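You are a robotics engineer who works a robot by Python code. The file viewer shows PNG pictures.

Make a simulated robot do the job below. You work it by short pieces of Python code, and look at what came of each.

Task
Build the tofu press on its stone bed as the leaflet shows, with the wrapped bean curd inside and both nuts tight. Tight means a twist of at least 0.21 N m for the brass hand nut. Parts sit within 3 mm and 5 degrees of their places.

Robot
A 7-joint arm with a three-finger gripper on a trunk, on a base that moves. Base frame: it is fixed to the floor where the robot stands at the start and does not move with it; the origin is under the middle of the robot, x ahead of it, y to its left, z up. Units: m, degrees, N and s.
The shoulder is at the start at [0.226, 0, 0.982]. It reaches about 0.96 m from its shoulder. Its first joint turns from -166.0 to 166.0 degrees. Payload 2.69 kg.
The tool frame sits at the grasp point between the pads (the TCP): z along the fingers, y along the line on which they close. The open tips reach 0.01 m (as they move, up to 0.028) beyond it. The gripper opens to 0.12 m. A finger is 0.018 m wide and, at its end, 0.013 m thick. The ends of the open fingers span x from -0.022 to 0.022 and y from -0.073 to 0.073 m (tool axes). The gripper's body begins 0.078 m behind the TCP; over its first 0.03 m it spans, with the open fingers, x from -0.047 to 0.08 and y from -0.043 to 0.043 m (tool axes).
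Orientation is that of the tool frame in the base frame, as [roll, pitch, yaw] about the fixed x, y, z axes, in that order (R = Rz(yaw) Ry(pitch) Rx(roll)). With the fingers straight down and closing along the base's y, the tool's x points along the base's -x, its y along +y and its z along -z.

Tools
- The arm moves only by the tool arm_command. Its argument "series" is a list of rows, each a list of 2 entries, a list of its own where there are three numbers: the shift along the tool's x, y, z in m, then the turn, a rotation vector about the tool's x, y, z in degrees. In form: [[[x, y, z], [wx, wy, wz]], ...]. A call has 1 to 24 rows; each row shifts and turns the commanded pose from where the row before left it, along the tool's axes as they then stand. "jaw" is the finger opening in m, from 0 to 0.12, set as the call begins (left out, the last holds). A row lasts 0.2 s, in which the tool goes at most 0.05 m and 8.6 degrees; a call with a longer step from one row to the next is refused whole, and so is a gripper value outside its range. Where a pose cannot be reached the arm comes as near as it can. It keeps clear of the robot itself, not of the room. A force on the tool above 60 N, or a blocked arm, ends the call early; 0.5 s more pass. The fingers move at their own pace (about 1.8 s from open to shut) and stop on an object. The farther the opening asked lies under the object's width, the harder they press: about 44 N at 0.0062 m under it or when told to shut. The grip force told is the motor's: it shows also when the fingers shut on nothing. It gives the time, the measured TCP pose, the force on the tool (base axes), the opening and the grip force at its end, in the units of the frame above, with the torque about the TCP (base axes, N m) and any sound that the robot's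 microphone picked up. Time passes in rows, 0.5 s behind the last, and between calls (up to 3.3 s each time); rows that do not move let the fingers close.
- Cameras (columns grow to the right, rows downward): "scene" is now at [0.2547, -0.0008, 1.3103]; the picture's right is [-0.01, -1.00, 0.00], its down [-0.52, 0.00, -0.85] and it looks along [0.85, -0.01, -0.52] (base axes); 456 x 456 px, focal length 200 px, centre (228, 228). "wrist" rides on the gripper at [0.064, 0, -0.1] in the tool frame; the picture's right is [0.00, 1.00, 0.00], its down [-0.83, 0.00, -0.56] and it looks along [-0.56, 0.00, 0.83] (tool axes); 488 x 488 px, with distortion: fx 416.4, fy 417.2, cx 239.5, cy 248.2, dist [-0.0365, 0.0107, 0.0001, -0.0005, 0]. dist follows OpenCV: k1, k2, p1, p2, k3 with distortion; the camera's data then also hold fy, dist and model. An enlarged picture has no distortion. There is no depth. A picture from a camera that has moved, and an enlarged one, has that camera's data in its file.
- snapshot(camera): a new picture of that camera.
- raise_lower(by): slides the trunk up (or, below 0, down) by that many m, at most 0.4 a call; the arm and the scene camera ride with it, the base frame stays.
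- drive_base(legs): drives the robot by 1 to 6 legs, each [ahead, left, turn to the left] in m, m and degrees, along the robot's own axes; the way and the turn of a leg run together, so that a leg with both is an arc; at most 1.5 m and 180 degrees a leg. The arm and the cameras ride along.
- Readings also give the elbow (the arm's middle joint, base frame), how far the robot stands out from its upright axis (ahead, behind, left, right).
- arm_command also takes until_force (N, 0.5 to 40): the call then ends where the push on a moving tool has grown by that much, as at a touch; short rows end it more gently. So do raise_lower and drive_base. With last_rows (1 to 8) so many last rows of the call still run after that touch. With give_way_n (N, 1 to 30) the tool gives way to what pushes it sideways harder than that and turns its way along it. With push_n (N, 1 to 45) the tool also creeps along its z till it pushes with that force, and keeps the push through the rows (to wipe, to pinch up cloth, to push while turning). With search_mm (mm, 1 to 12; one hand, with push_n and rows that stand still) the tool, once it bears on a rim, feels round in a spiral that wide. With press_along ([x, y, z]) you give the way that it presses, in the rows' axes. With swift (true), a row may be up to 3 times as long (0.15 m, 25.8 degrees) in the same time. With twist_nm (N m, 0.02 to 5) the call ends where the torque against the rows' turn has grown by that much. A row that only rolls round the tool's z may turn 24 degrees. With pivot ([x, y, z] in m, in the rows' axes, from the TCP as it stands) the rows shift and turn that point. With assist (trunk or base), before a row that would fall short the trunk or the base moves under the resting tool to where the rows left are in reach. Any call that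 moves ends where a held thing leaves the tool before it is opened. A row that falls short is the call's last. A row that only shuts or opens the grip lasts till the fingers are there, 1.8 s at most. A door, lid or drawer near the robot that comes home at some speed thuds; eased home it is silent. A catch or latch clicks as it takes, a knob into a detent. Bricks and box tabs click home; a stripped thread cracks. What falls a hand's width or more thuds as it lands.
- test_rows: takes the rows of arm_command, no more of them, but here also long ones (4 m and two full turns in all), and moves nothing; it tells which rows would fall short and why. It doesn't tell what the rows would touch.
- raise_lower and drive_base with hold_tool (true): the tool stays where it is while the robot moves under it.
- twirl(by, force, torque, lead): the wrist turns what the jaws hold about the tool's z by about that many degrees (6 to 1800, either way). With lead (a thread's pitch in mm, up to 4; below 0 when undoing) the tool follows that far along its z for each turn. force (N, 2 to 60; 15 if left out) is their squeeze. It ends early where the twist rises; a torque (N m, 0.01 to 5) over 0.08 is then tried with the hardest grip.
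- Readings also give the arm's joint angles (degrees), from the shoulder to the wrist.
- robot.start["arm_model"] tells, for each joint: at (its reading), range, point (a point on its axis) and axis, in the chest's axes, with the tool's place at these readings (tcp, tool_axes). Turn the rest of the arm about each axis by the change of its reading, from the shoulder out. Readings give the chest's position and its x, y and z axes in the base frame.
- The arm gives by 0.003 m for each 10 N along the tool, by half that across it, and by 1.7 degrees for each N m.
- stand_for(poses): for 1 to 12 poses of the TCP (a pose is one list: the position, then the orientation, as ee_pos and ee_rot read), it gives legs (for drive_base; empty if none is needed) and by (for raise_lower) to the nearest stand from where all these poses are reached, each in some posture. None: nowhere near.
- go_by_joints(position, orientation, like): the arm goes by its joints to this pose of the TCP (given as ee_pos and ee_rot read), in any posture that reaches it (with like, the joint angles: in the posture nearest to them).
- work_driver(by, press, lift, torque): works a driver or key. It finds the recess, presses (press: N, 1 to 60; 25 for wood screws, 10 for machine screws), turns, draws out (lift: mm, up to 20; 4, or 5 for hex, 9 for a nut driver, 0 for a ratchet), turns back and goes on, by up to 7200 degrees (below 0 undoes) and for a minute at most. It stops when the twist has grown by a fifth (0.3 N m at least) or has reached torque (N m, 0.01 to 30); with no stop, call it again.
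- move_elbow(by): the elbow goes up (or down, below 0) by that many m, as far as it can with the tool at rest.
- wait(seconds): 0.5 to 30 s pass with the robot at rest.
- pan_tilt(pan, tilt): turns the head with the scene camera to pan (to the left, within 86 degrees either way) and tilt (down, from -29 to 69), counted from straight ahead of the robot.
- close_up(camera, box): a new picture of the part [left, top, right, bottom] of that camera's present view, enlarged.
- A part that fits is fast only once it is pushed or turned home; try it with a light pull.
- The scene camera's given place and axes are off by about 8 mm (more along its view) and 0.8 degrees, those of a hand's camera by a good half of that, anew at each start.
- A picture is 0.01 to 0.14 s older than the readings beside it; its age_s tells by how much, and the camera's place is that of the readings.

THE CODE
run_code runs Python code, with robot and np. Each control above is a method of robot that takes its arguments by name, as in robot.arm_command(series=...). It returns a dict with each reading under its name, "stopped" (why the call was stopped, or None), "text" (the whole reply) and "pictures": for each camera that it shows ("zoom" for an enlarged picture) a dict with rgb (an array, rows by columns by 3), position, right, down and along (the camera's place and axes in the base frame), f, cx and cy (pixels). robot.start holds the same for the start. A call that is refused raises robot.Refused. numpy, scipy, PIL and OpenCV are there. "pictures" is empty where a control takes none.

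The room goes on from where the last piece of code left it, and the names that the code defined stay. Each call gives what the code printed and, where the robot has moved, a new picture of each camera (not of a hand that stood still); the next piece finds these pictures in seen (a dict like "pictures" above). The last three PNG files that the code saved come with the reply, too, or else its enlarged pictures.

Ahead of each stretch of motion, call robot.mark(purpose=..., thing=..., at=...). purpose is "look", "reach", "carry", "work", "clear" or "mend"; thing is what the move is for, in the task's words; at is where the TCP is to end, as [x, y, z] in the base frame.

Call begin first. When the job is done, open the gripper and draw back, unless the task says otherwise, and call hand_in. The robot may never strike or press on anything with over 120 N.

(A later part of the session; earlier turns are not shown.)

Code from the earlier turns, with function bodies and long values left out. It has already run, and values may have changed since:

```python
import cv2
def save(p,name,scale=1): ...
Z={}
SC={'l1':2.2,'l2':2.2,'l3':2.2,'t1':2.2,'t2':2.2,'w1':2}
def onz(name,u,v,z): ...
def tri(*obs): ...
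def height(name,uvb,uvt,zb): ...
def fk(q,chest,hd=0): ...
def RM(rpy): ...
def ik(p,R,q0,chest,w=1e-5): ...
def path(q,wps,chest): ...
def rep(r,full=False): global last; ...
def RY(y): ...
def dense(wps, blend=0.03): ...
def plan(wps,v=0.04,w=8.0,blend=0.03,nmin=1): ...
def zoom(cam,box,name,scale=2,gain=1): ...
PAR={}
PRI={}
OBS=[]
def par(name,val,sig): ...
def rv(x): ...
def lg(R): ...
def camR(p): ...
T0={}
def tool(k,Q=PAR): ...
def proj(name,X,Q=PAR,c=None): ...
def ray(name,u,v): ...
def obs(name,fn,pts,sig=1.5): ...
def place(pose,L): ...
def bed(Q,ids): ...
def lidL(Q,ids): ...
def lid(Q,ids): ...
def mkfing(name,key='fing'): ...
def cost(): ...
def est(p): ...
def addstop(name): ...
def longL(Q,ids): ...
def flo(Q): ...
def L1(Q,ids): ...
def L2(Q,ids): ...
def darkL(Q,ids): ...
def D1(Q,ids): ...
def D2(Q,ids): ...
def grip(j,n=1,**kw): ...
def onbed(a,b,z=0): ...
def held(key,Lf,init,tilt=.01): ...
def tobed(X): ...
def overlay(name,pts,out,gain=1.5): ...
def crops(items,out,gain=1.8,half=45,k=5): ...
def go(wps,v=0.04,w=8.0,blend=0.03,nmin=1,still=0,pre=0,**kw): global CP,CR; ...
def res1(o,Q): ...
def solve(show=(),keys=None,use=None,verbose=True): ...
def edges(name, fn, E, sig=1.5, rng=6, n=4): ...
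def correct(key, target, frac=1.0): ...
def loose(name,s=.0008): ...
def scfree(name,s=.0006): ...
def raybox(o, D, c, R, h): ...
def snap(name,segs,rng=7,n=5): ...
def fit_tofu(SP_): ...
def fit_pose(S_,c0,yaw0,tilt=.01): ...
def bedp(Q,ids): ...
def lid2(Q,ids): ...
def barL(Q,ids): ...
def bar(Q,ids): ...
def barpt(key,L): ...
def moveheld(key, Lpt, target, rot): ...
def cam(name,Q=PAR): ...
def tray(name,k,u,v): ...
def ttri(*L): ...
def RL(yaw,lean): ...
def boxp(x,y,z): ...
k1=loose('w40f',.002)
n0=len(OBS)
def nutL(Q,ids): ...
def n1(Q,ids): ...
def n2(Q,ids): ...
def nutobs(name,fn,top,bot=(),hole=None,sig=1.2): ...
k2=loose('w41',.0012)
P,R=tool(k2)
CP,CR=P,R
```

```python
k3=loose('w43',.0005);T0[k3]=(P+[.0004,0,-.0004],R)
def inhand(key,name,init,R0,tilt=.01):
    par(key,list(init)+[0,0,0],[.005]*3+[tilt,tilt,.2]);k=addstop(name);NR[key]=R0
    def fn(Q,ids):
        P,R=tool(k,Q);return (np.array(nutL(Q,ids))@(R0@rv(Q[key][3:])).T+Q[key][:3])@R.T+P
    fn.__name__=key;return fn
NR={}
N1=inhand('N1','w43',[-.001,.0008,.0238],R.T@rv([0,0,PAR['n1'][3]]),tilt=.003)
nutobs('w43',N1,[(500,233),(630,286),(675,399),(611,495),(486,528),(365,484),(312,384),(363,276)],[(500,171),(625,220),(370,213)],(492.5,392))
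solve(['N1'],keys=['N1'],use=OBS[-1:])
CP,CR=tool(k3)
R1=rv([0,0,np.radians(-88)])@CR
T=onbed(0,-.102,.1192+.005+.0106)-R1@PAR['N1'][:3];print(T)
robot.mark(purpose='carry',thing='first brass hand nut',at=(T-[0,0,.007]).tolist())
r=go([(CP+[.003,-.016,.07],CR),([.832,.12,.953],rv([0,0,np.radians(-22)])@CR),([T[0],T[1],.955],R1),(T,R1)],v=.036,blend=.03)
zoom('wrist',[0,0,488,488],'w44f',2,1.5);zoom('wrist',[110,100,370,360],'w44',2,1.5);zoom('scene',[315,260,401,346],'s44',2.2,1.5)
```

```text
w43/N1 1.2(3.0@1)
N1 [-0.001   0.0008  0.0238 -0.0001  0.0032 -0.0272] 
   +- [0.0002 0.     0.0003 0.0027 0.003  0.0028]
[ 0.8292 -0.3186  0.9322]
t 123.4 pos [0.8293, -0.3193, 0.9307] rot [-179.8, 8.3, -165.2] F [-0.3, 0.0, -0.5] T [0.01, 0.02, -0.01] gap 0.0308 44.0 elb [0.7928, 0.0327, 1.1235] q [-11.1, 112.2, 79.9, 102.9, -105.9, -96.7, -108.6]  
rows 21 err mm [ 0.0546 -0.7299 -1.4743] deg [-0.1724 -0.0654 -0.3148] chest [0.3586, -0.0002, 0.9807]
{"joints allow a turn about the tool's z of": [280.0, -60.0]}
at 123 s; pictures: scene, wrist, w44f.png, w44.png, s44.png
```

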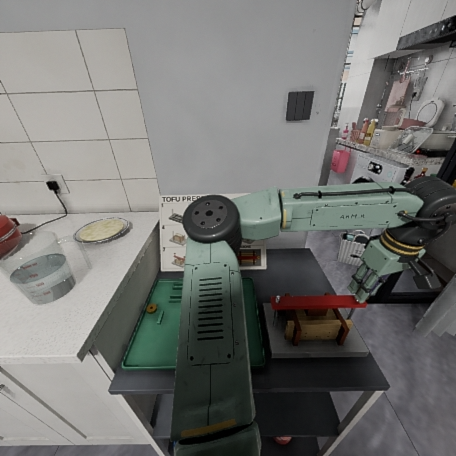

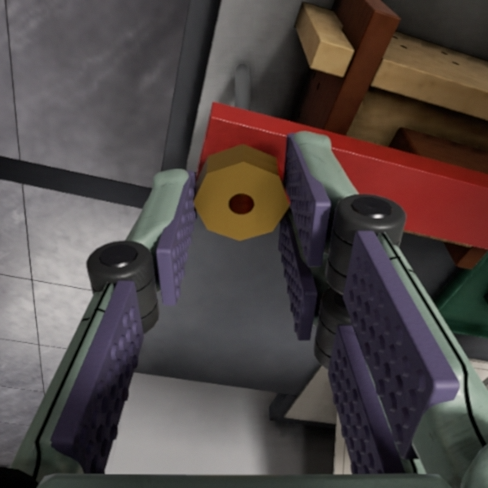

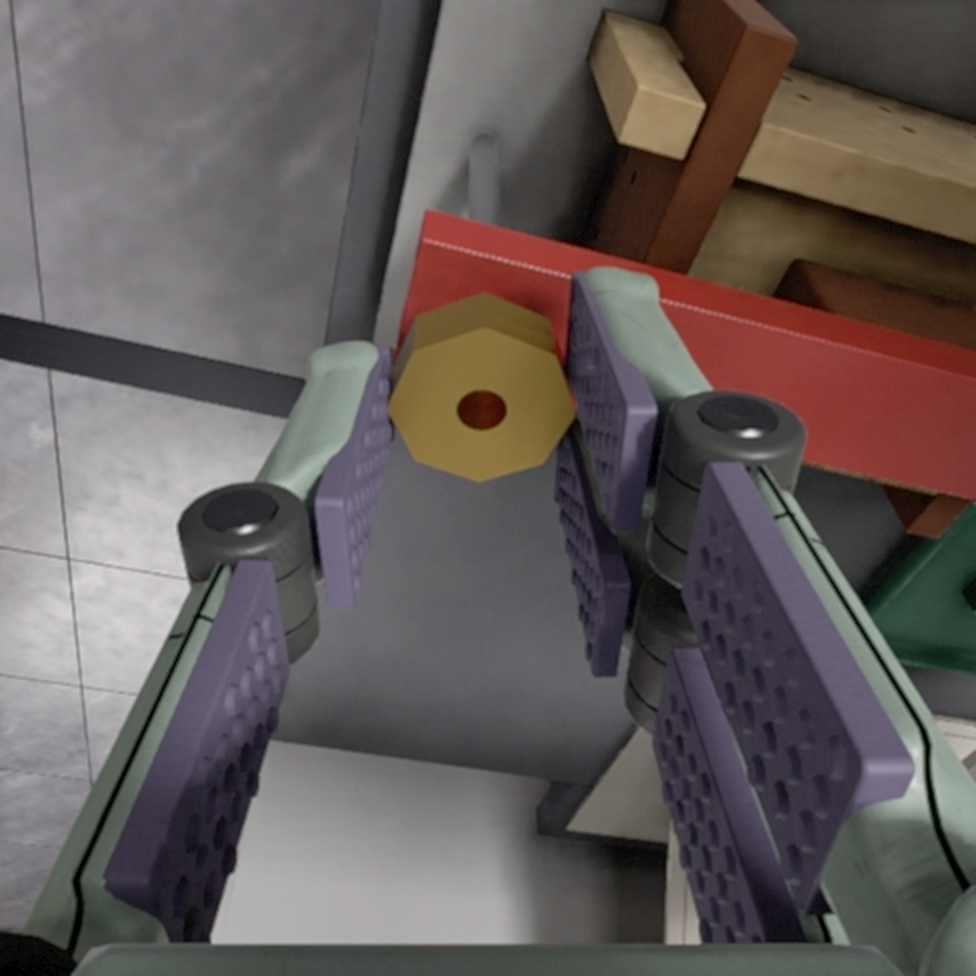

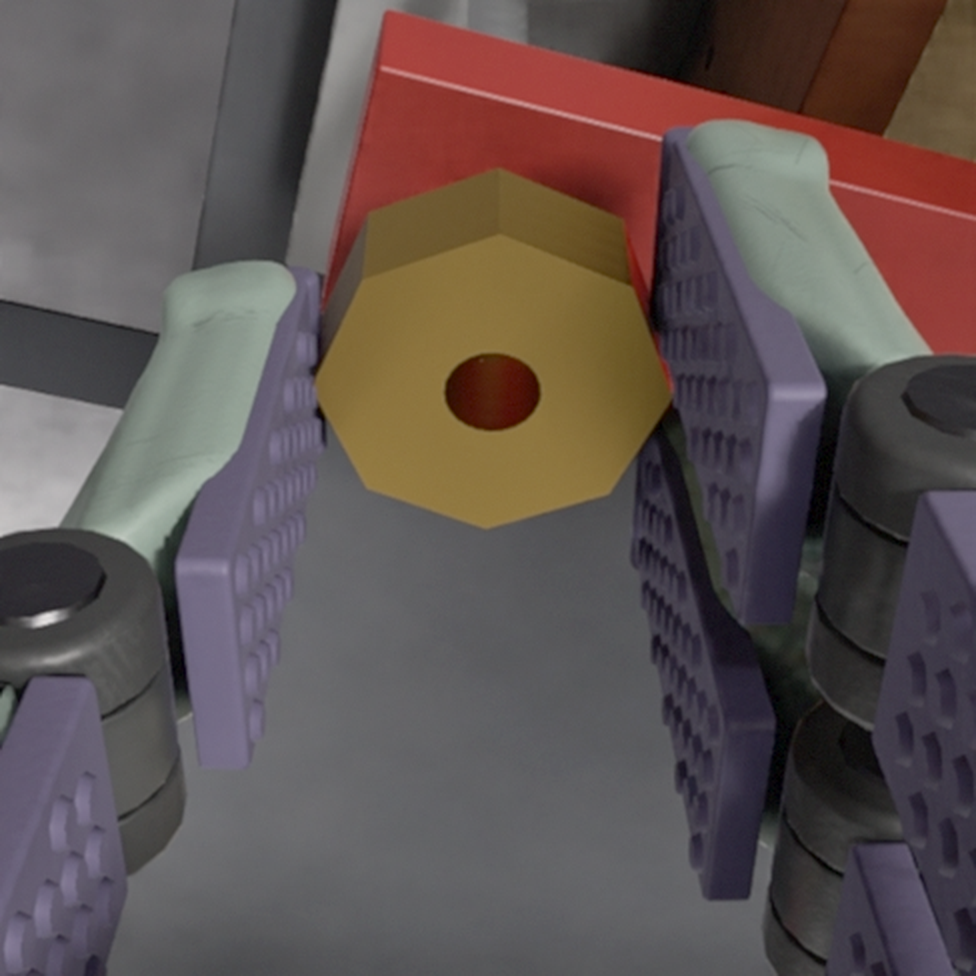

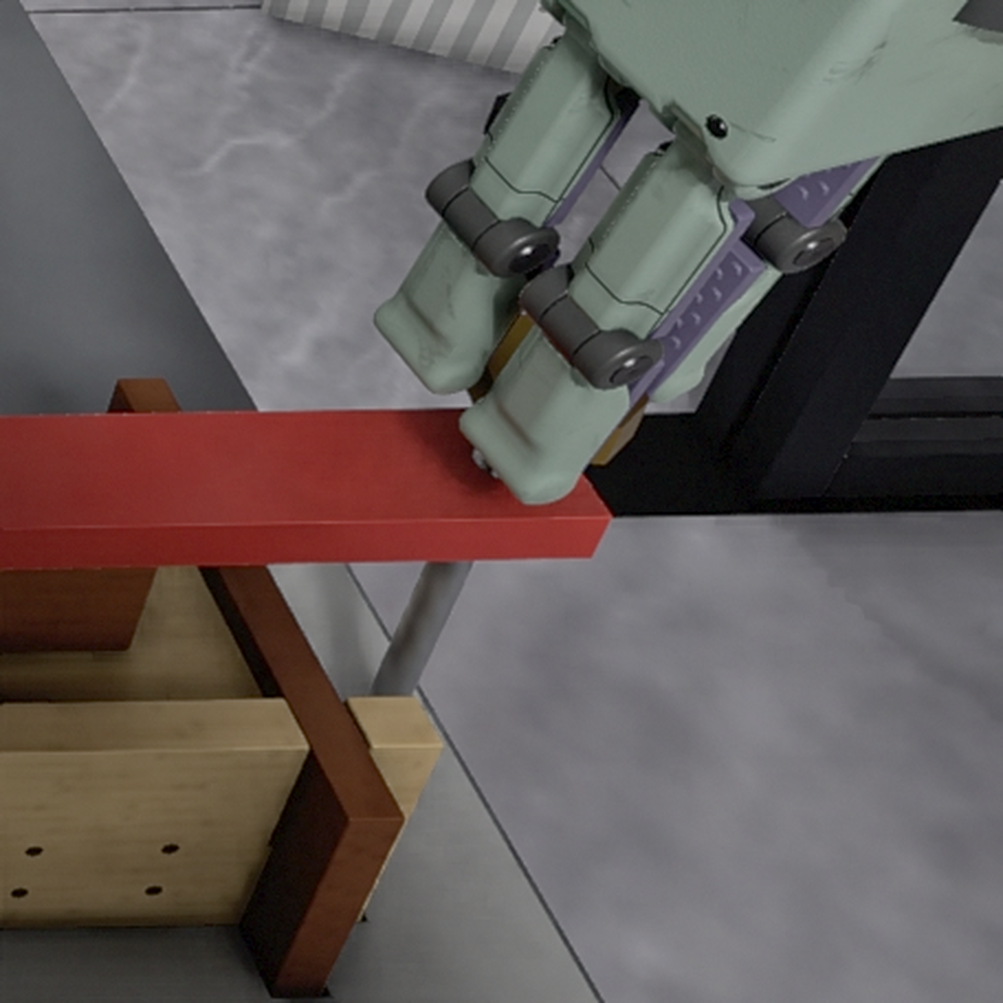

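```python
k1=loose('w44f',.0015);PRI[k1][1][3:]=.002;k2=scfree('s40b');n0=len(OBS)
obs('w44f',bedp,[((-.0417,-.0796,.064),(637,92)),((-.0297,-.0796,.064),(618,143)),((-.0417,-.0643,.064),(705,106)),((-.0297,-.0643,.064),(684,160)),((-.0575,-.0632,.064),(746,23)),((-.0575,-.0513,.064),(798,43)),((-.0417,-.0511,.064),(762,122)),((-.0297,-.0511,.064),(738,177)),((.0576,.0525,.064),(938,537))])
BF=held('BF',barL,[0,0,.102],tilt=.003)
obs('s40b',bed,[(('c',-1,1),(54,804)),(('c',-1,-1),(942,789)),(('s',-1,1,1),(247,741)),(('s',-1,1,-1),(294,740)),(('s',-1,-1,-1),(659,733)),(('s',-1,-1,1),(706,732)),(('p',1),(110,290)),(('p',-1),(851,276))])
obs('s40b',BF,[(('t',1,1),(41,289)),(('t',1,-1),(864,274)),(('t',-1,1),(61,375)),(('t',-1,-1),(924,358)),(('b',-1,1),(57,406)),(('b',-1,-1),(909,390))])
obs('w44',BF,[(('t',-1,-1),(378,67)),(('b',-1,-1),(386,10))],2.5)
N1b=inhand('N1b','w44',PAR['N1'][:3],NR['N1'],tilt=.02)
nutobs('w44',N1b,[(500,235),(630,287),(674,399),(610,494),(486,528),(366,486),(314,385),(364,278)],[(500,167),(624,217),(369,212)],(492.5,392))
solve(keys=[k1,k2,'BF','N1b'],use=OBS[n0:],verbose=False)
edges('w44f',bed,[(('c',-1,-1),('c',1,-1),(441,10),(376,330))],rng=4)
edges('w44f',BF,[(('t',1,-1),('t',1,1),(815,468),(965,496)),(('b',-1,-1),('b',-1,1),(680,275),(965,344))],rng=4,n=2)
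solve(['BF','N1b'],keys=[k1,k2,'BF','N1b'],use=OBS[n0:]);P,R=tool(k1);print(P-CP,np.degrees(lg(R@CR.T)))
RN=R@NR['N1b']@rv(PAR['N1b'][3:]);top=P+R@PAR['N1b'][:3];print('top',tobed(top),'bottom',tobed(top-RN[:,2]*.0106),'axis',RN[:,2])
print(proj('w44f',bedp(PAR,[[0,-.102,0],[0,-.102,.04]])),proj('w44',bedp(PAR,[[0,-.102,.04],[0,-.102,.05]])))
```

```text
edge ('c', -1, -1) ('c', 1, -1) [0.5, 0.75, 1.0, 1.5]
  edge ('t', 1, -1) ('t', 1, 1) [2.25, 1.0]
  edge ('b', -1, -1) ('b', -1, 1) [-1.25, -0.5]
w44f/bedp 4.5(18.1@8); s40b/bed 0.8(1.5@5); s40b/BF 1.1(1.6@3); w44/BF 0.6(0.8@1); w44/N1b 1.4(3.9@9); w44f/e_bed 0.3(0.5@1); w44f/e_BF 0.6(0.9@0)
BF [-0.0014  0.0005  0.1042  0.0043  0.0008  0.0029] 
   +- [0.0005 0.0002 0.0007 0.0031 0.003  0.0027]
N1b [-0.0009  0.0008  0.0235 -0.0119  0.0068 -0.0232] 
   +- [0.0002 0.     0.0004 0.0064 0.0063 0.0034]
[-0.0013 -0.0002 -0.0033] [-0.2692  0.0659 -0.2677]
top [-0.0015 -0.1023  0.1317] bottom [-0.0016 -0.1023  0.1211] axis [0.0144 0.001  0.9999]
[[481.308  147.8515]
 [481.3248 203.0281]] [[491.9241  -1.6327]
 [491.9336  29.4212]]
at 123 s; pictures: none, as the robot has not moved
```

```python
OBS[n0][2][8]=(.0576,.0637,.064)
PRI['BF'][1][:2]=.0004
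def postline(name,s,vs,half):
    p=Z[name];ids=[];uv=[];ns=[]
    zz=np.linspace(0,.12,1201);pr=proj(name,bedp(PAR,[[0,s*.102,z] for z in zz]))
    for v in vs:
        j=np.argmin(abs(pr[:,1]-v));u=pr[j,0]
        a=snap(name,[((u-half,v-1),(u-half,v+1)),((u+half,v-1),(u+half,v+1))],rng=half*.5,n=1)
        print('  post',v,u,a[:,0]);ids.append([0,s*.102,zz[j]]);uv.append([a[:,0].mean(),pr[j,1]]);ns.append([1/1.,0])
    OBS.append((name,bedp,ids,np.array(uv),np.array(ns)))
postline('w44f',-1,[170,190,207],15)
solve(['BF','N1b'],keys=[k1,k2,'BF','N1b'],use=OBS[n0:]);P,R=tool(k1);print(P-CP,np.degrees(lg(R@CR.T)))
RN=R@NR['N1b']@rv(PAR['N1b'][3:]);top=P+R@PAR['N1b'][:3];print('top',tobed(top),'bottom',tobed(top-RN[:,2]*.0106),'axis',RN[:,2])
print(res1(OBS[n0],PAR).reshape(-1,2).T)
crops([('w44f',484,180),('w44f',660,120),('w44f',930,510),('w44f',760,70)],'o.png',half=60,k=4)
```

```text
post 170 481.3147248405452 [469.5647 499.0647]
  post 190 481.32081958597354 [468.5708 499.0708]
  post 207 481.3259658905595 [461.076 499.576]
w44f/bedp 1.3(4.4@0); s40b/bed 0.8(1.4@5); s40b/BF 1.0(1.5@1); w44/BF 0.7(0.9@1); w44/N1b 1.4(3.9@9); w44f/e_bed 0.5(0.6@1); w44f/e_BF 1.4(1.9@0); w44f/bedp 1.9(2.1@0)
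BF [-0.0004  0.      0.1032  0.0018  0.0008  0.0009] 
   +- [0.0003 0.0002 0.0005 0.0025 0.003  0.0022]
N1b [-0.0009  0.0008  0.0235 -0.0119  0.0068 -0.0232] 
   +- [0.0002 0.     0.0004 0.0064 0.0063 0.0034]
[-0.0018 -0.0008 -0.0015] [-0.1566 -0.0494 -0.0969]
top [-0.0019 -0.1029  0.1335] bottom [-0.002  -0.1029  0.1229] axis [ 0.0124 -0.0009  0.9999]
[[ 1.2088 -0.3134  0.8    -1.1251  0.1218  1.208   0.4674 -0.8687  0.1141]
 [-4.4027 -0.1477 -0.283   0.8294  1.816  -0.0461  0.3302 -0.1694 -0.1969]]
at 123 s; pictures: o.png
```

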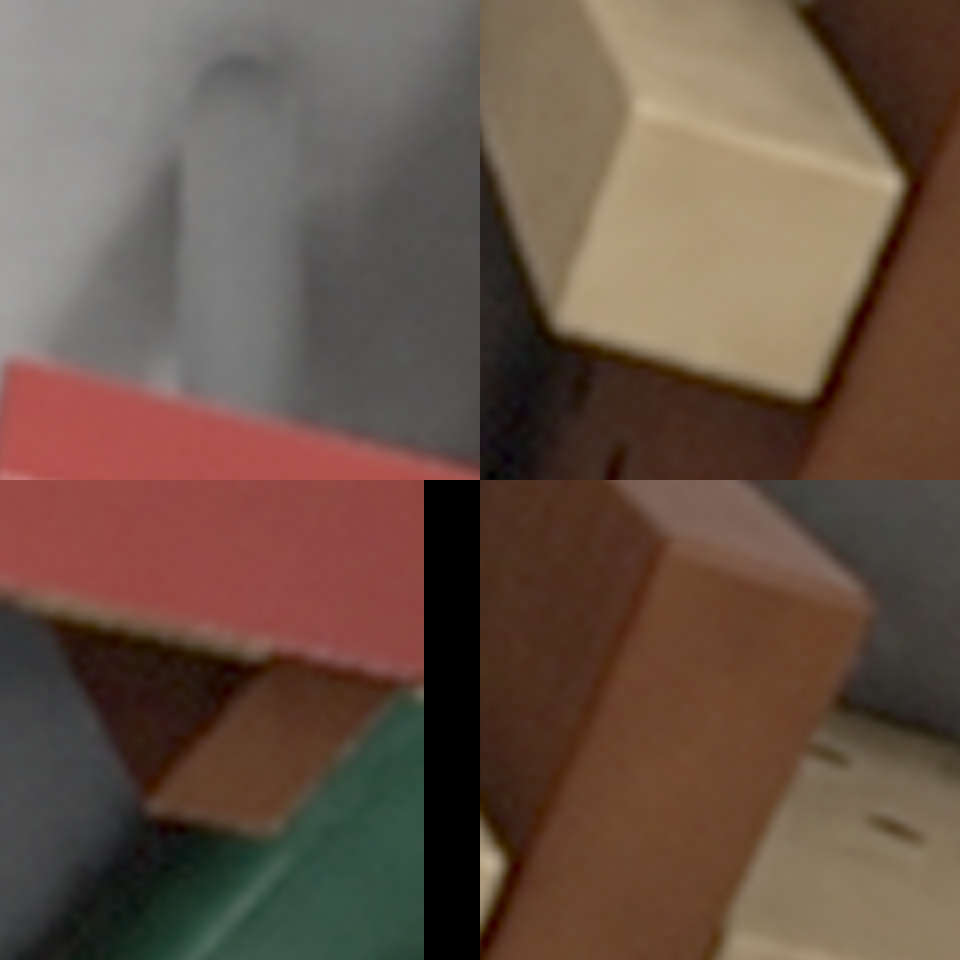

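```python
CP,CR=P,R
bot=top-RN[:,2]*.0106;dR=rv([0,-.008,0]);R1=dR@CR
P1=onbed(-.0001,-.102,.122)+dR@(P-bot)
r=go([(P1,R1),(P1-[0,0,.009],R1)],v=.0015,blend=.0002,until_force=3)
zoom('wrist',[0,0,488,488],'w45f',2,1.5);zoom('wrist',[110,100,370,360],'w45',2,1.5);zoom('scene',[315,260,401,346],'s45',2.2,1.5);print(P1)
```

```text
t 124.7 pos [0.8282, -0.3174, 0.9311] rot [-179.6, 8.8, -165.1] F [-0.5, 0.4, 0.2] T [0.03, 0.01, 0.02] gap 0.0308 44.1 elb [0.7892, 0.0365, 1.1233] q [-11.5, 112.2, 79.8, 103.5, -105.5, -96.6, -108.9] STOP stopped in row 4: the force on the tool changed by as much as was asked; the commanded pose now lies on the row's line, as far along as the tool got
rows 9 err mm [0. 0. 0.] deg [-0.0771 -0.0921 -0.148 ] chest [0.3585, -0.0002, 0.9806]
{"joints allow a turn about the tool's z of": [280.0, -60.0]}
[ 0.8291 -0.3185  0.9297]
at 125 s; pictures: scene, wrist, w45f.png, w45.png, s45.png
```

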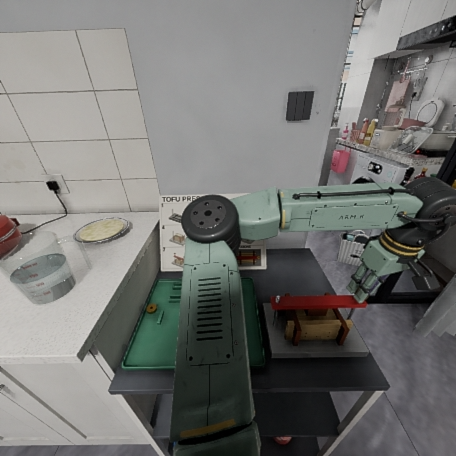

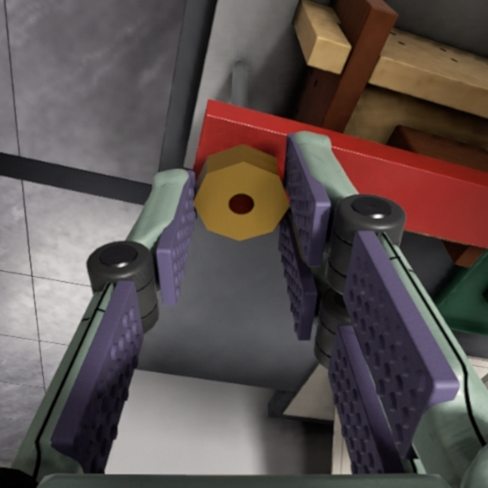

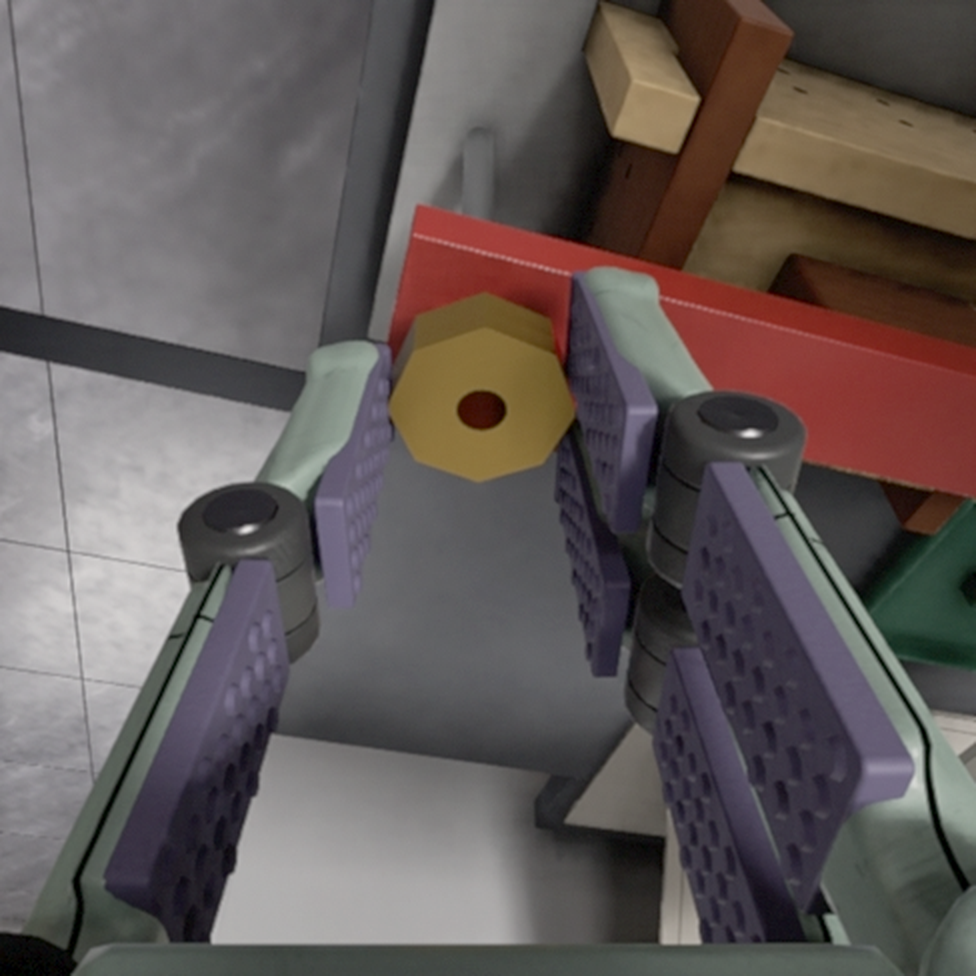

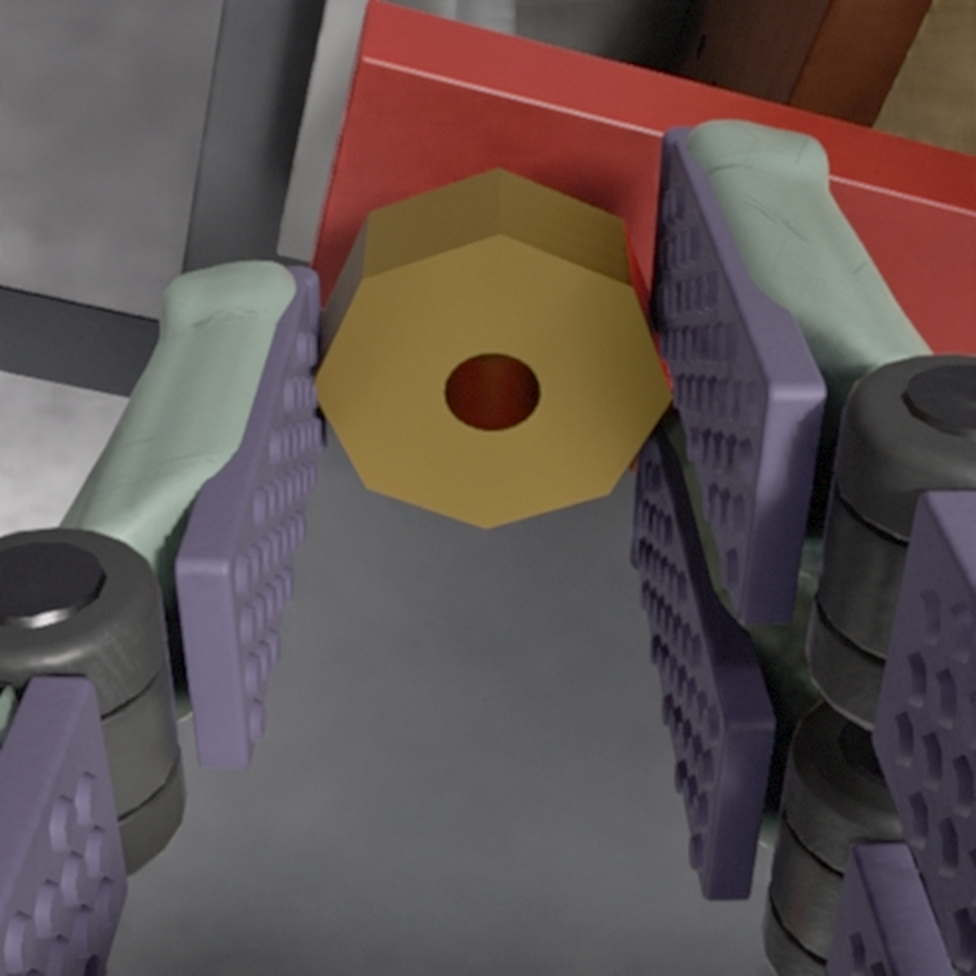

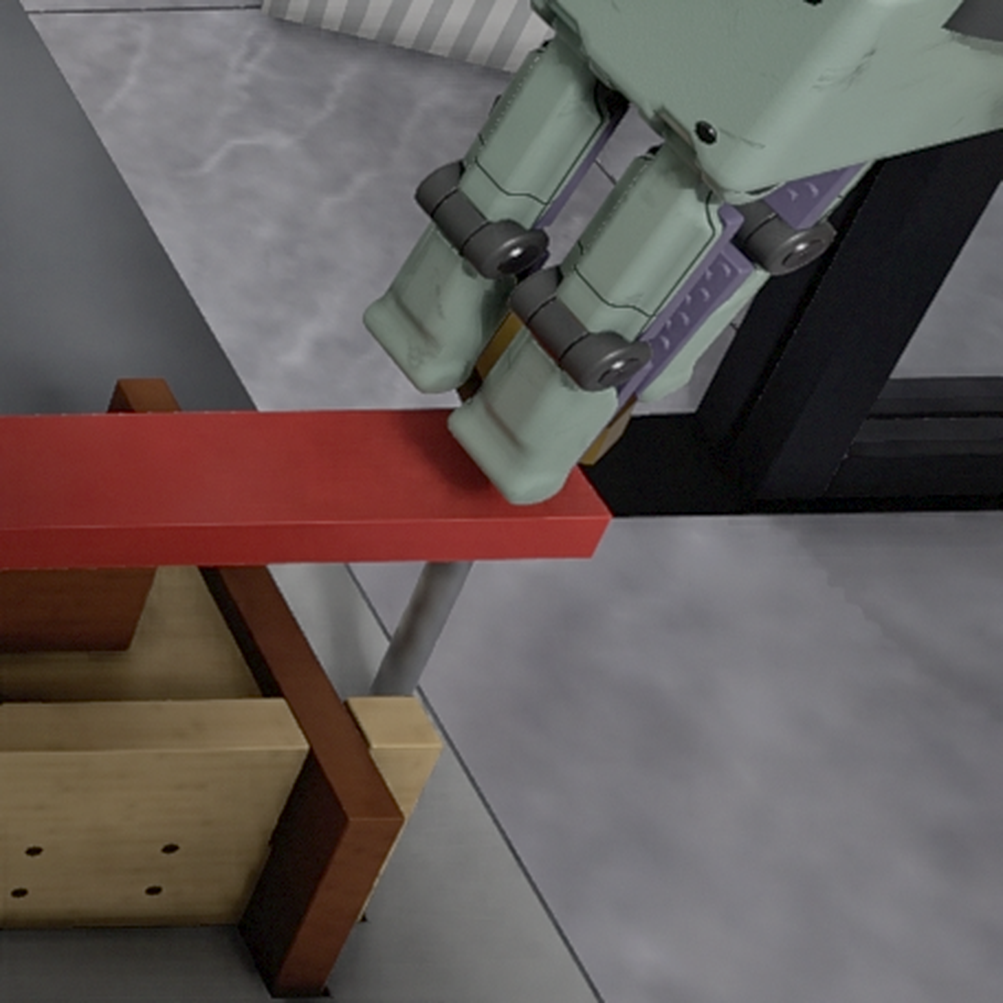

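```python
def track(n0_,n1_,uv,h=14,s=22):
    a,b=[cv2.resize(Z[n]['rgb'].astype(np.float32),None,fx=SC[n]*2,fy=SC[n]*2,interpolation=cv2.INTER_CUBIC) for n in (n0_,n1_)]
    pad=(h+s)*2;a,b=[np.pad(i,((pad,pad),(pad,pad),(0,0)),mode='edge') for i in (a,b)];out=[]
    for u,v in uv:
        x,y=int(u*2)+pad,int(v*2)+pad
        m=cv2.matchTemplate(b[y-pad:y+pad,x-pad:x+pad],a[y-2*h:y+2*h,x-2*h:x+2*h],cv2.TM_CCOEFF_NORMED)
        j=np.unravel_index(m.argmax(),m.shape);out.append((u+(j[1]-2*s)/2,v+(j[0]-2*s)/2))
    return out
def mktool(name):
    k=addstop(name)
    def toolp(Q,ids): P,R=tool(k,Q);return np.array(ids)@R.T+P
    return toolp
OBS[n0][3][0]=(639,86)
ka=loose('w45f',.0015);PRI[ka][1][3:]=.002;kb=scfree('s45');kc=scfree('s44')
obs('w45f',bedp,list(zip(OBS[n0][2],track('w44f','w45f',OBS[n0][3]))))
obs('w45',BF,[(('t',-1,-1),(361,58))],2.5)
obs('w45f',BF,[(('b',-1,-1),(417,204))])
N1c=inhand('N1c','w45',PAR['N1'][:3],NR['N1'],tilt=.02)
nutobs('w45',N1c,[(500,235),(630,287),(674,399),(610,494),(486,528),(366,486),(314,385),(364,278)],[(500,167),(624,217),(369,212)],(492.5,392))
obs('s45',mktool('w45'),[((.017,.0423,-.092),(706,132))]);obs('s44',mktool('w44'),[((.017,.0423,-.092),(716,126))])
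for nm in ('s44','s45'):
    obs(nm,bedp,[((-.0575,-.0632,.064),(404,819)),((-.0575,-.0513,.064),(346,821)),((-.0417,-.0796,.064),(442,746)),((.0575,-.0519,.064),(119,379))])
    obs(nm,BF,[(('t',-1,-1),(612,517)),(('b',-1,-1),(592,557))])
KK=[k1,k2,ka,kb,kc,'BF','N1b','N1c','nd']
PRI['nd']=(np.array([.0164,.011]),np.array([.0001,.0005]))
solve(keys=KK,use=OBS[n0:],verbose=False)
postline('w45f',-1,[165,185],15)
solve(['BF','N1b','nd'],keys=KK,use=OBS[n0:])
for k,key in ((k1,'N1b'),(ka,'N1c')):
    P,R=tool(k);RN=R@NR[key]@rv(PAR[key][3:]);top=P+R@PAR[key][:3];print(P,'top',tobed(top),'bottom',tobed(top-RN[:,2]*PAR['nd'][1]),'axis',RN[:,2])
print(proj('s45',N1c(PAR,[('b',i) for i in range(8)])).round())
```

```text
post 165 477.5347600320219 [463.7848 493.0348]
  post 185 477.2258944129634 [462.9759 492.9759]
w44f/bedp 0.7(1.6@4); s40b/bed 0.8(1.4@6); s40b/BF 1.0(1.6@1); w44/BF 0.6(0.7@1); w44/N1b 1.0(1.9@1); w44f/e_bed 0.5(0.5@1); w44f/e_BF 1.4(1.9@0); w44f/bedp 1.9(2.2@1); w45f/bedp 0.7(2.0@4); w45/BF 0.5(0.6@0); w45f/BF 0.5(0.6@0); w45/N1c 1.0(1.9@1); s45/toolp 0.4(0.6@0); s44/toolp 0.2(0.3@0); s44/bedp 0.5(0.9@3); s44/BF 0.4(0.5@0); s45/bedp 0.5(0.9@3); s45/BF 0.4(0.6@0); w45f/bedp 0.5(0.5@0)
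BF [-0.0004  0.0001  0.1032  0.0021  0.0012  0.0014] 
   +- [0.0003 0.0001 0.0004 0.0025 0.003  0.002 ]
N1b [-0.0013  0.0008  0.0241 -0.0005  0.0066 -0.0227] 
   +- [0.0004 0.     0.0008 0.0062 0.006  0.0034]
nd [0.0164 0.0115] 
   +- [0.0001 0.0002]
[ 0.8275 -0.3194  0.9307] top [-0.0014 -0.1028  0.133 ] bottom [-0.0015 -0.1027  0.1216] axis [ 0.0007 -0.0037  1.    ]
[ 0.8274 -0.3175  0.9309] top [-0.0013 -0.1009  0.1333] bottom [-0.0012 -0.1009  0.1218] axis [-0.0091 -0.0016  1.    ]
[[586. 391.]
 [525. 355.]
 [464. 348.]
 [435. 375.]
 [456. 422.]
 [517. 461.]
 [582. 468.]
 [610. 438.]]
at 125 s; pictures: none, as the robot has not moved
```

```python
CP,CR=P,R
P1=CP+[.001,-.0009,-.0003]
r=go([(P1,CR),(P1-[0,0,.008],CR)],v=.001,blend=.0002,until_force=3.5);print(r['text'])
zoom('wrist',[0,0,488,488],'w46f',2,1.5);zoom('wrist',[110,100,370,360],'w46',2,1.5);zoom('scene',[315,260,401,346],'s46',2.2,1.5);print(P1)
```

```text
t 126.6 pos [0.8304, -0.3185, 0.9282] rot [-179.6, 8.8, -165.1] F [0.3, 0.2, 0.0] T [0.0, -0.03, 0.01] gap 0.0308 43.9 elb [0.791, 0.0335, 1.1219] q [-11.4, 112.0, 80.0, 103.3, -105.2, -96.5, -108.7] STOP stopped in row 7: the force on the tool changed by as much as was asked; the commanded pose now lies on the row's line, as far along as the tool got
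rows 11 err mm [0. 0. 0.] deg [ 0.0353  0.0464 -0.0985] chest [0.3586, -0.0002, 0.9806]
{"joints allow a turn about the tool's z of": [280.0, -60.0]}
clock: 126.6
ee_pos: [0.8304, -0.3185, 0.9282]
ee_rot: [-179.6, 8.8, -165.1]
force: [0.3, 0.2, 0.0]
wrist_torque: [0.0, -0.03, 0.01]
finger_gap: 0.0308
grip_force: 43.9
joint angles: [-11.4, 112.0, 80.0, 103.3, -105.2, -96.5, -108.7]
elbow: [0.791, 0.0335, 1.1219]
joints allow a turn about the tool's z of: [280.0, -60.0]
trunk travel left (down, up): [-0.558, 0.055]
robot x, y, heading: [0.2345, 0.0046, 0.2]
stands out: [0.639, 0.306, 0.306, 0.372]
chest position: [0.3586, -0.0002, 0.9806]
chest axes: [[1.0, 0.003, -0.0001], [-0.003, 1.0, 0.0], [0.0001, 0.0, 1.0]]
head pan, tilt: [-0.5, 31.6]
stopped in row 7: the force on the tool changed by as much as was asked; the commanded pose now lies on the row's line, as far along as the tool got
[ 0.8284 -0.3184  0.9306]
at 127 s; pictures: scene, wrist, w46f.png, w46.png, s46.png
```

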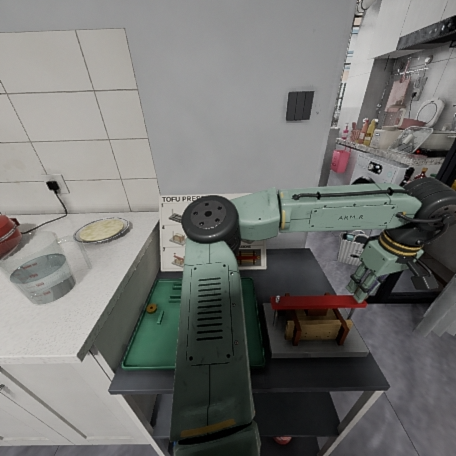

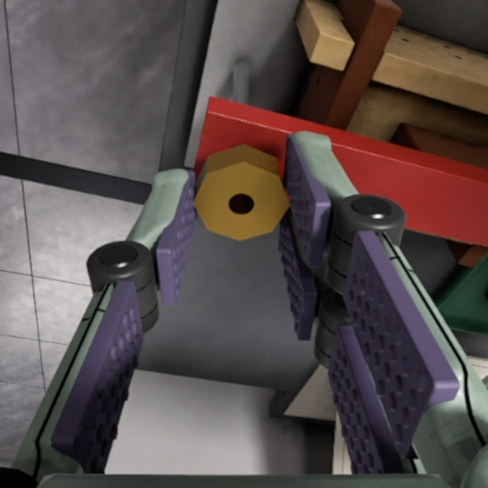

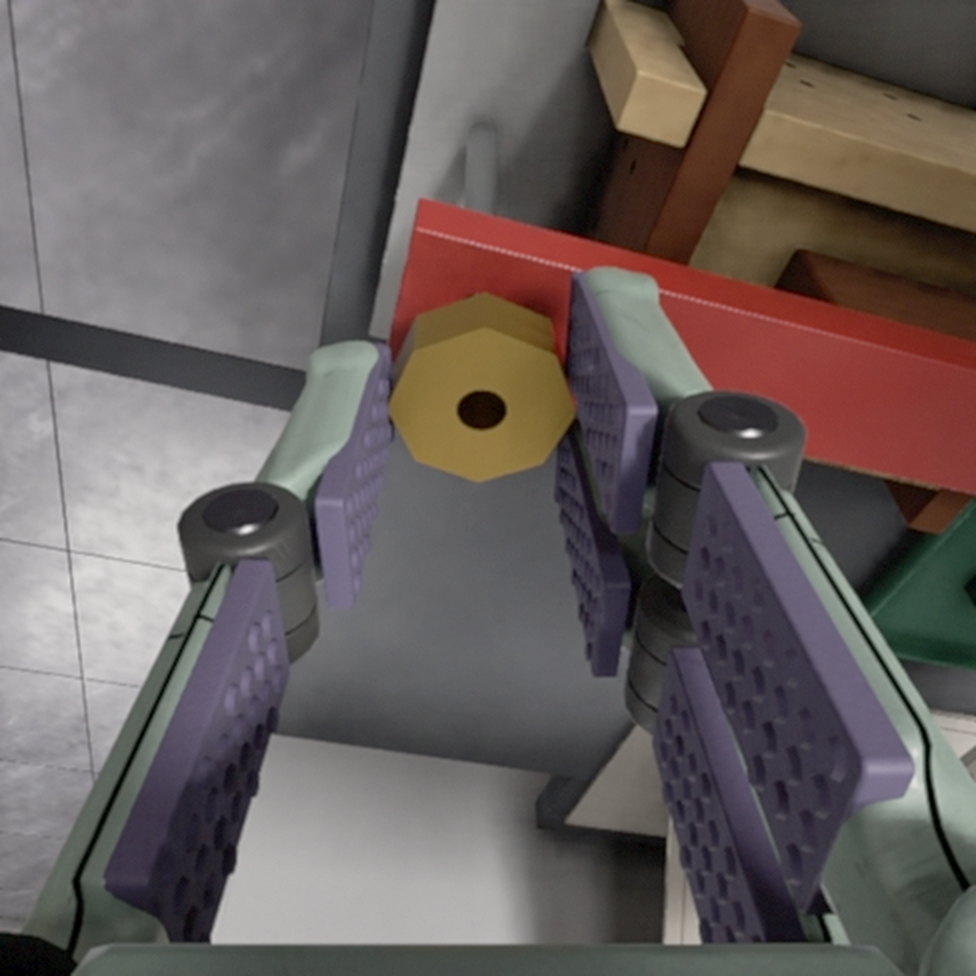

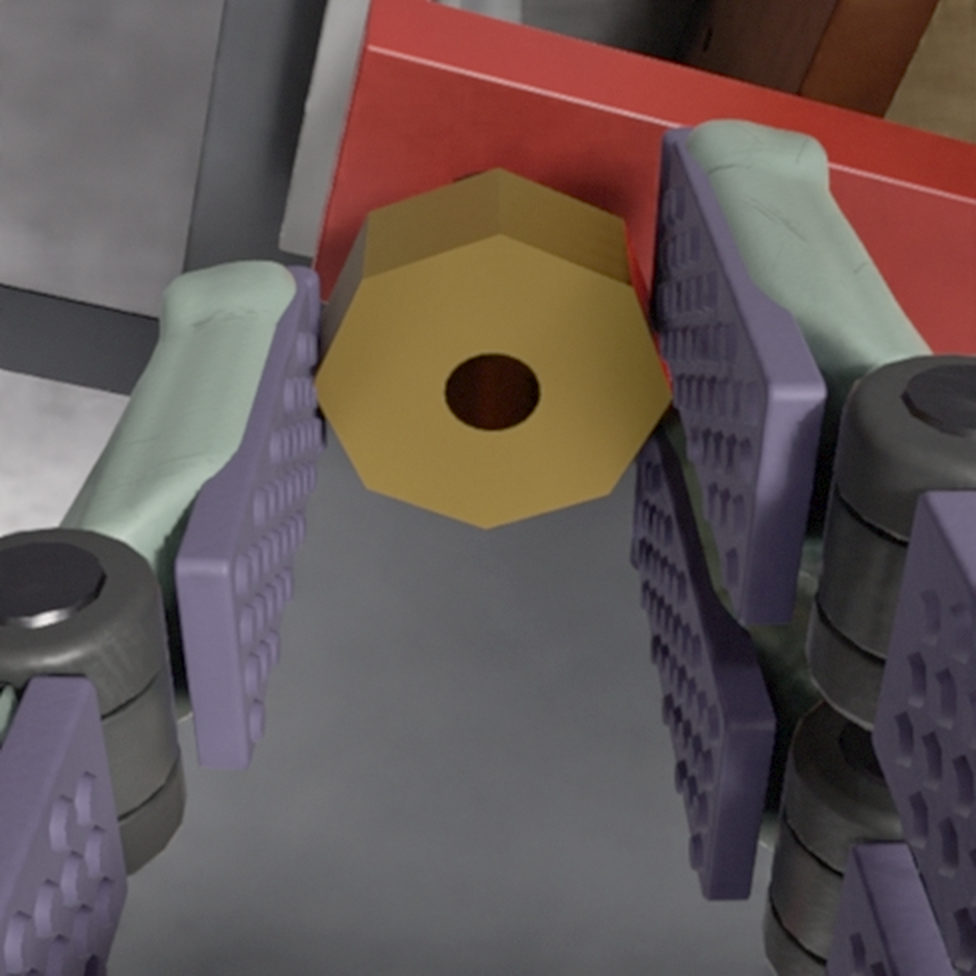

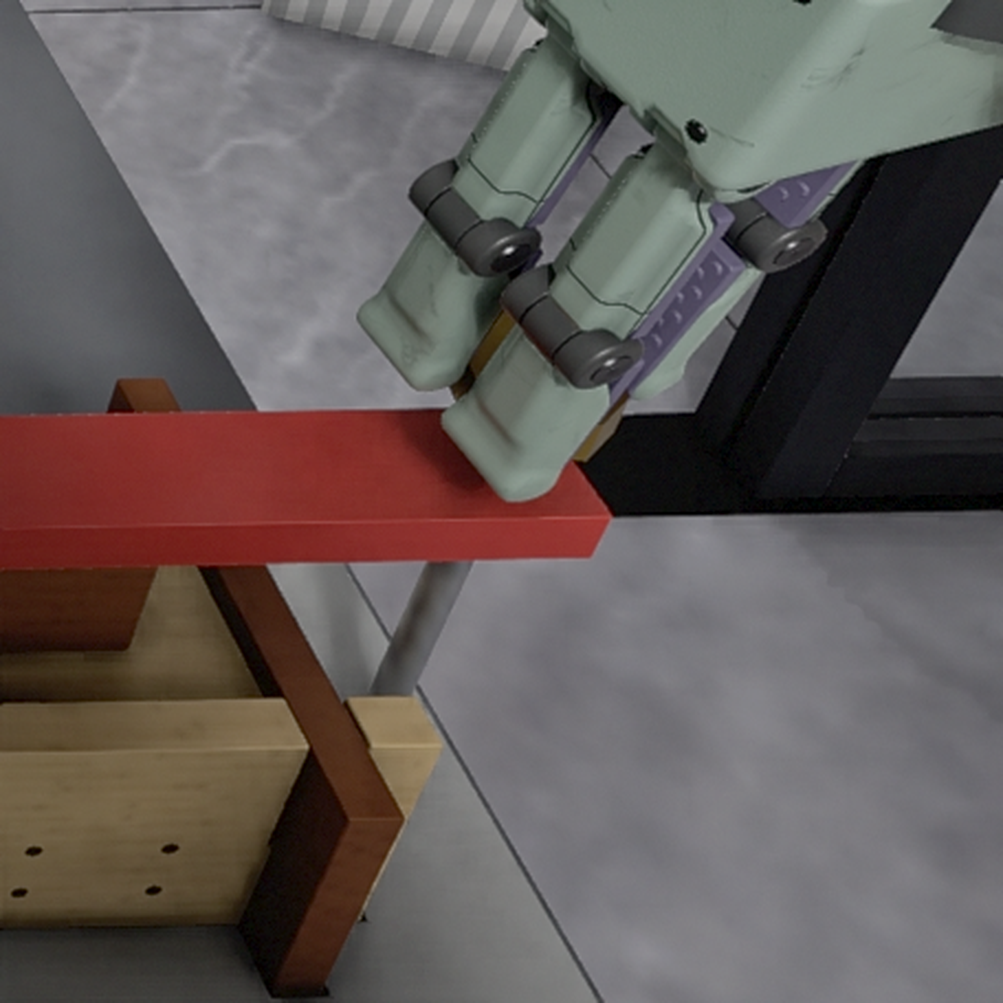

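```python
n1_=len(OBS);kd=loose('w46f',.002);PRI[kd][1][3:]=.002;PAR['sc%d'%Z['s46']['st']]=PAR[kb].copy();PRI['sc%d'%Z['s46']['st']]=PRI[kb]
obs('w46f',bedp,list(zip(OBS[n0][2],track('w44f','w46f',OBS[n0][3]))))
obs('w46',BF,[(('t',-1,-1),(366,45))],2.5);obs('w46f',BF,[(('b',-1,-1),(420,198))])
obs('s46',mktool('w46'),[((.017,.0423,-.092),(696,131))])
solve(keys=[kd],use=OBS[n1_:],verbose=False);postline('w46f',-1,[160,180],15);solve(keys=[kd],use=OBS[n1_:])
key='N1c';P,R=tool(kd);RN=R@NR[key]@rv(PAR[key][3:]);top=P+R@PAR[key][:3];print(P,'top',tobed(top),'bottom',tobed(top-RN[:,2]*PAR['nd'][1]),'axis',RN[:,2])
```

```text
post 160 480.11981401398214 [466.3698 495.1198]
  post 180 479.91460804860696 [465.6646 495.9146]
w46f/bedp 0.7(1.3@5); w46/BF 0.2(0.3@0); w46f/BF 0.5(0.6@0); s46/toolp 0.4(0.5@0); w46f/bedp 0.5(0.6@0)
[ 0.8294 -0.3176  0.9293] top [ 0.0007 -0.1011  0.1317] bottom [ 0.0008 -0.1011  0.1202] axis [-0.0099 -0.0015  1.    ]
at 127 s; pictures: none, as the robot has not moved
```

```python
CP,CR=P,R
dn=CR.T@np.array([0,0,-1.]);print(dn)
robot.mark(purpose='work',thing='first brass hand nut',at=(CP-[0,0,.003]).tolist())
r=rep(robot.arm_command(series=[[[0,0,0],[0,0,0]]]*3,push_n=5,search_mm=2.5,press_along=dn.tolist()),True)
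zoom('wrist',[0,0,488,488],'w47f',2,1.5);zoom('wrist',[110,100,370,360],'w47',2,1.5);zoom('scene',[315,260,401,346],'s47',2.2,1.5)
```

```text
[0.1543 0.0079 0.988 ]
clock: 132.6
ee_pos: [0.8306, -0.3178, 0.9179]
ee_rot: [-179.6, 8.6, -165.1]
force: [-0.4, 0.9, 0.2]
mean force: [1.09, -0.12, 2.99]
wrist_torque: [0.06, 0.06, 0.04]
finger_gap: 0.0305
grip_force: 44.0
joint angles: [-11.3, 110.8, 80.4, 103.8, -104.3, -96.3, -109.0]
elbow: [0.7942, 0.0351, 1.1144]
joints allow a turn about the tool's z of: [280.0, -60.0]
the tool went since the first touch: [0.0001, -0.0001, 0.0]
trunk travel left (down, up): [-0.558, 0.055]
robot x, y, heading: [0.2347, 0.0045, 0.2]
stands out: [0.641, 0.306, 0.306, 0.372]
chest position: [0.3586, -0.0002, 0.9806]
chest axes: [[1.0, 0.0029, 0.0001], [-0.0029, 1.0, -0.0001], [-0.0001, 0.0001, 1.0]]
head pan, tilt: [-0.5, 31.6]
stopped in row 3: it sank and bears again, or is held from two sides; the commanded pose is now the measured one
at 133 s; pictures: scene, wrist, w47f.png, w47.png, s47.png
```

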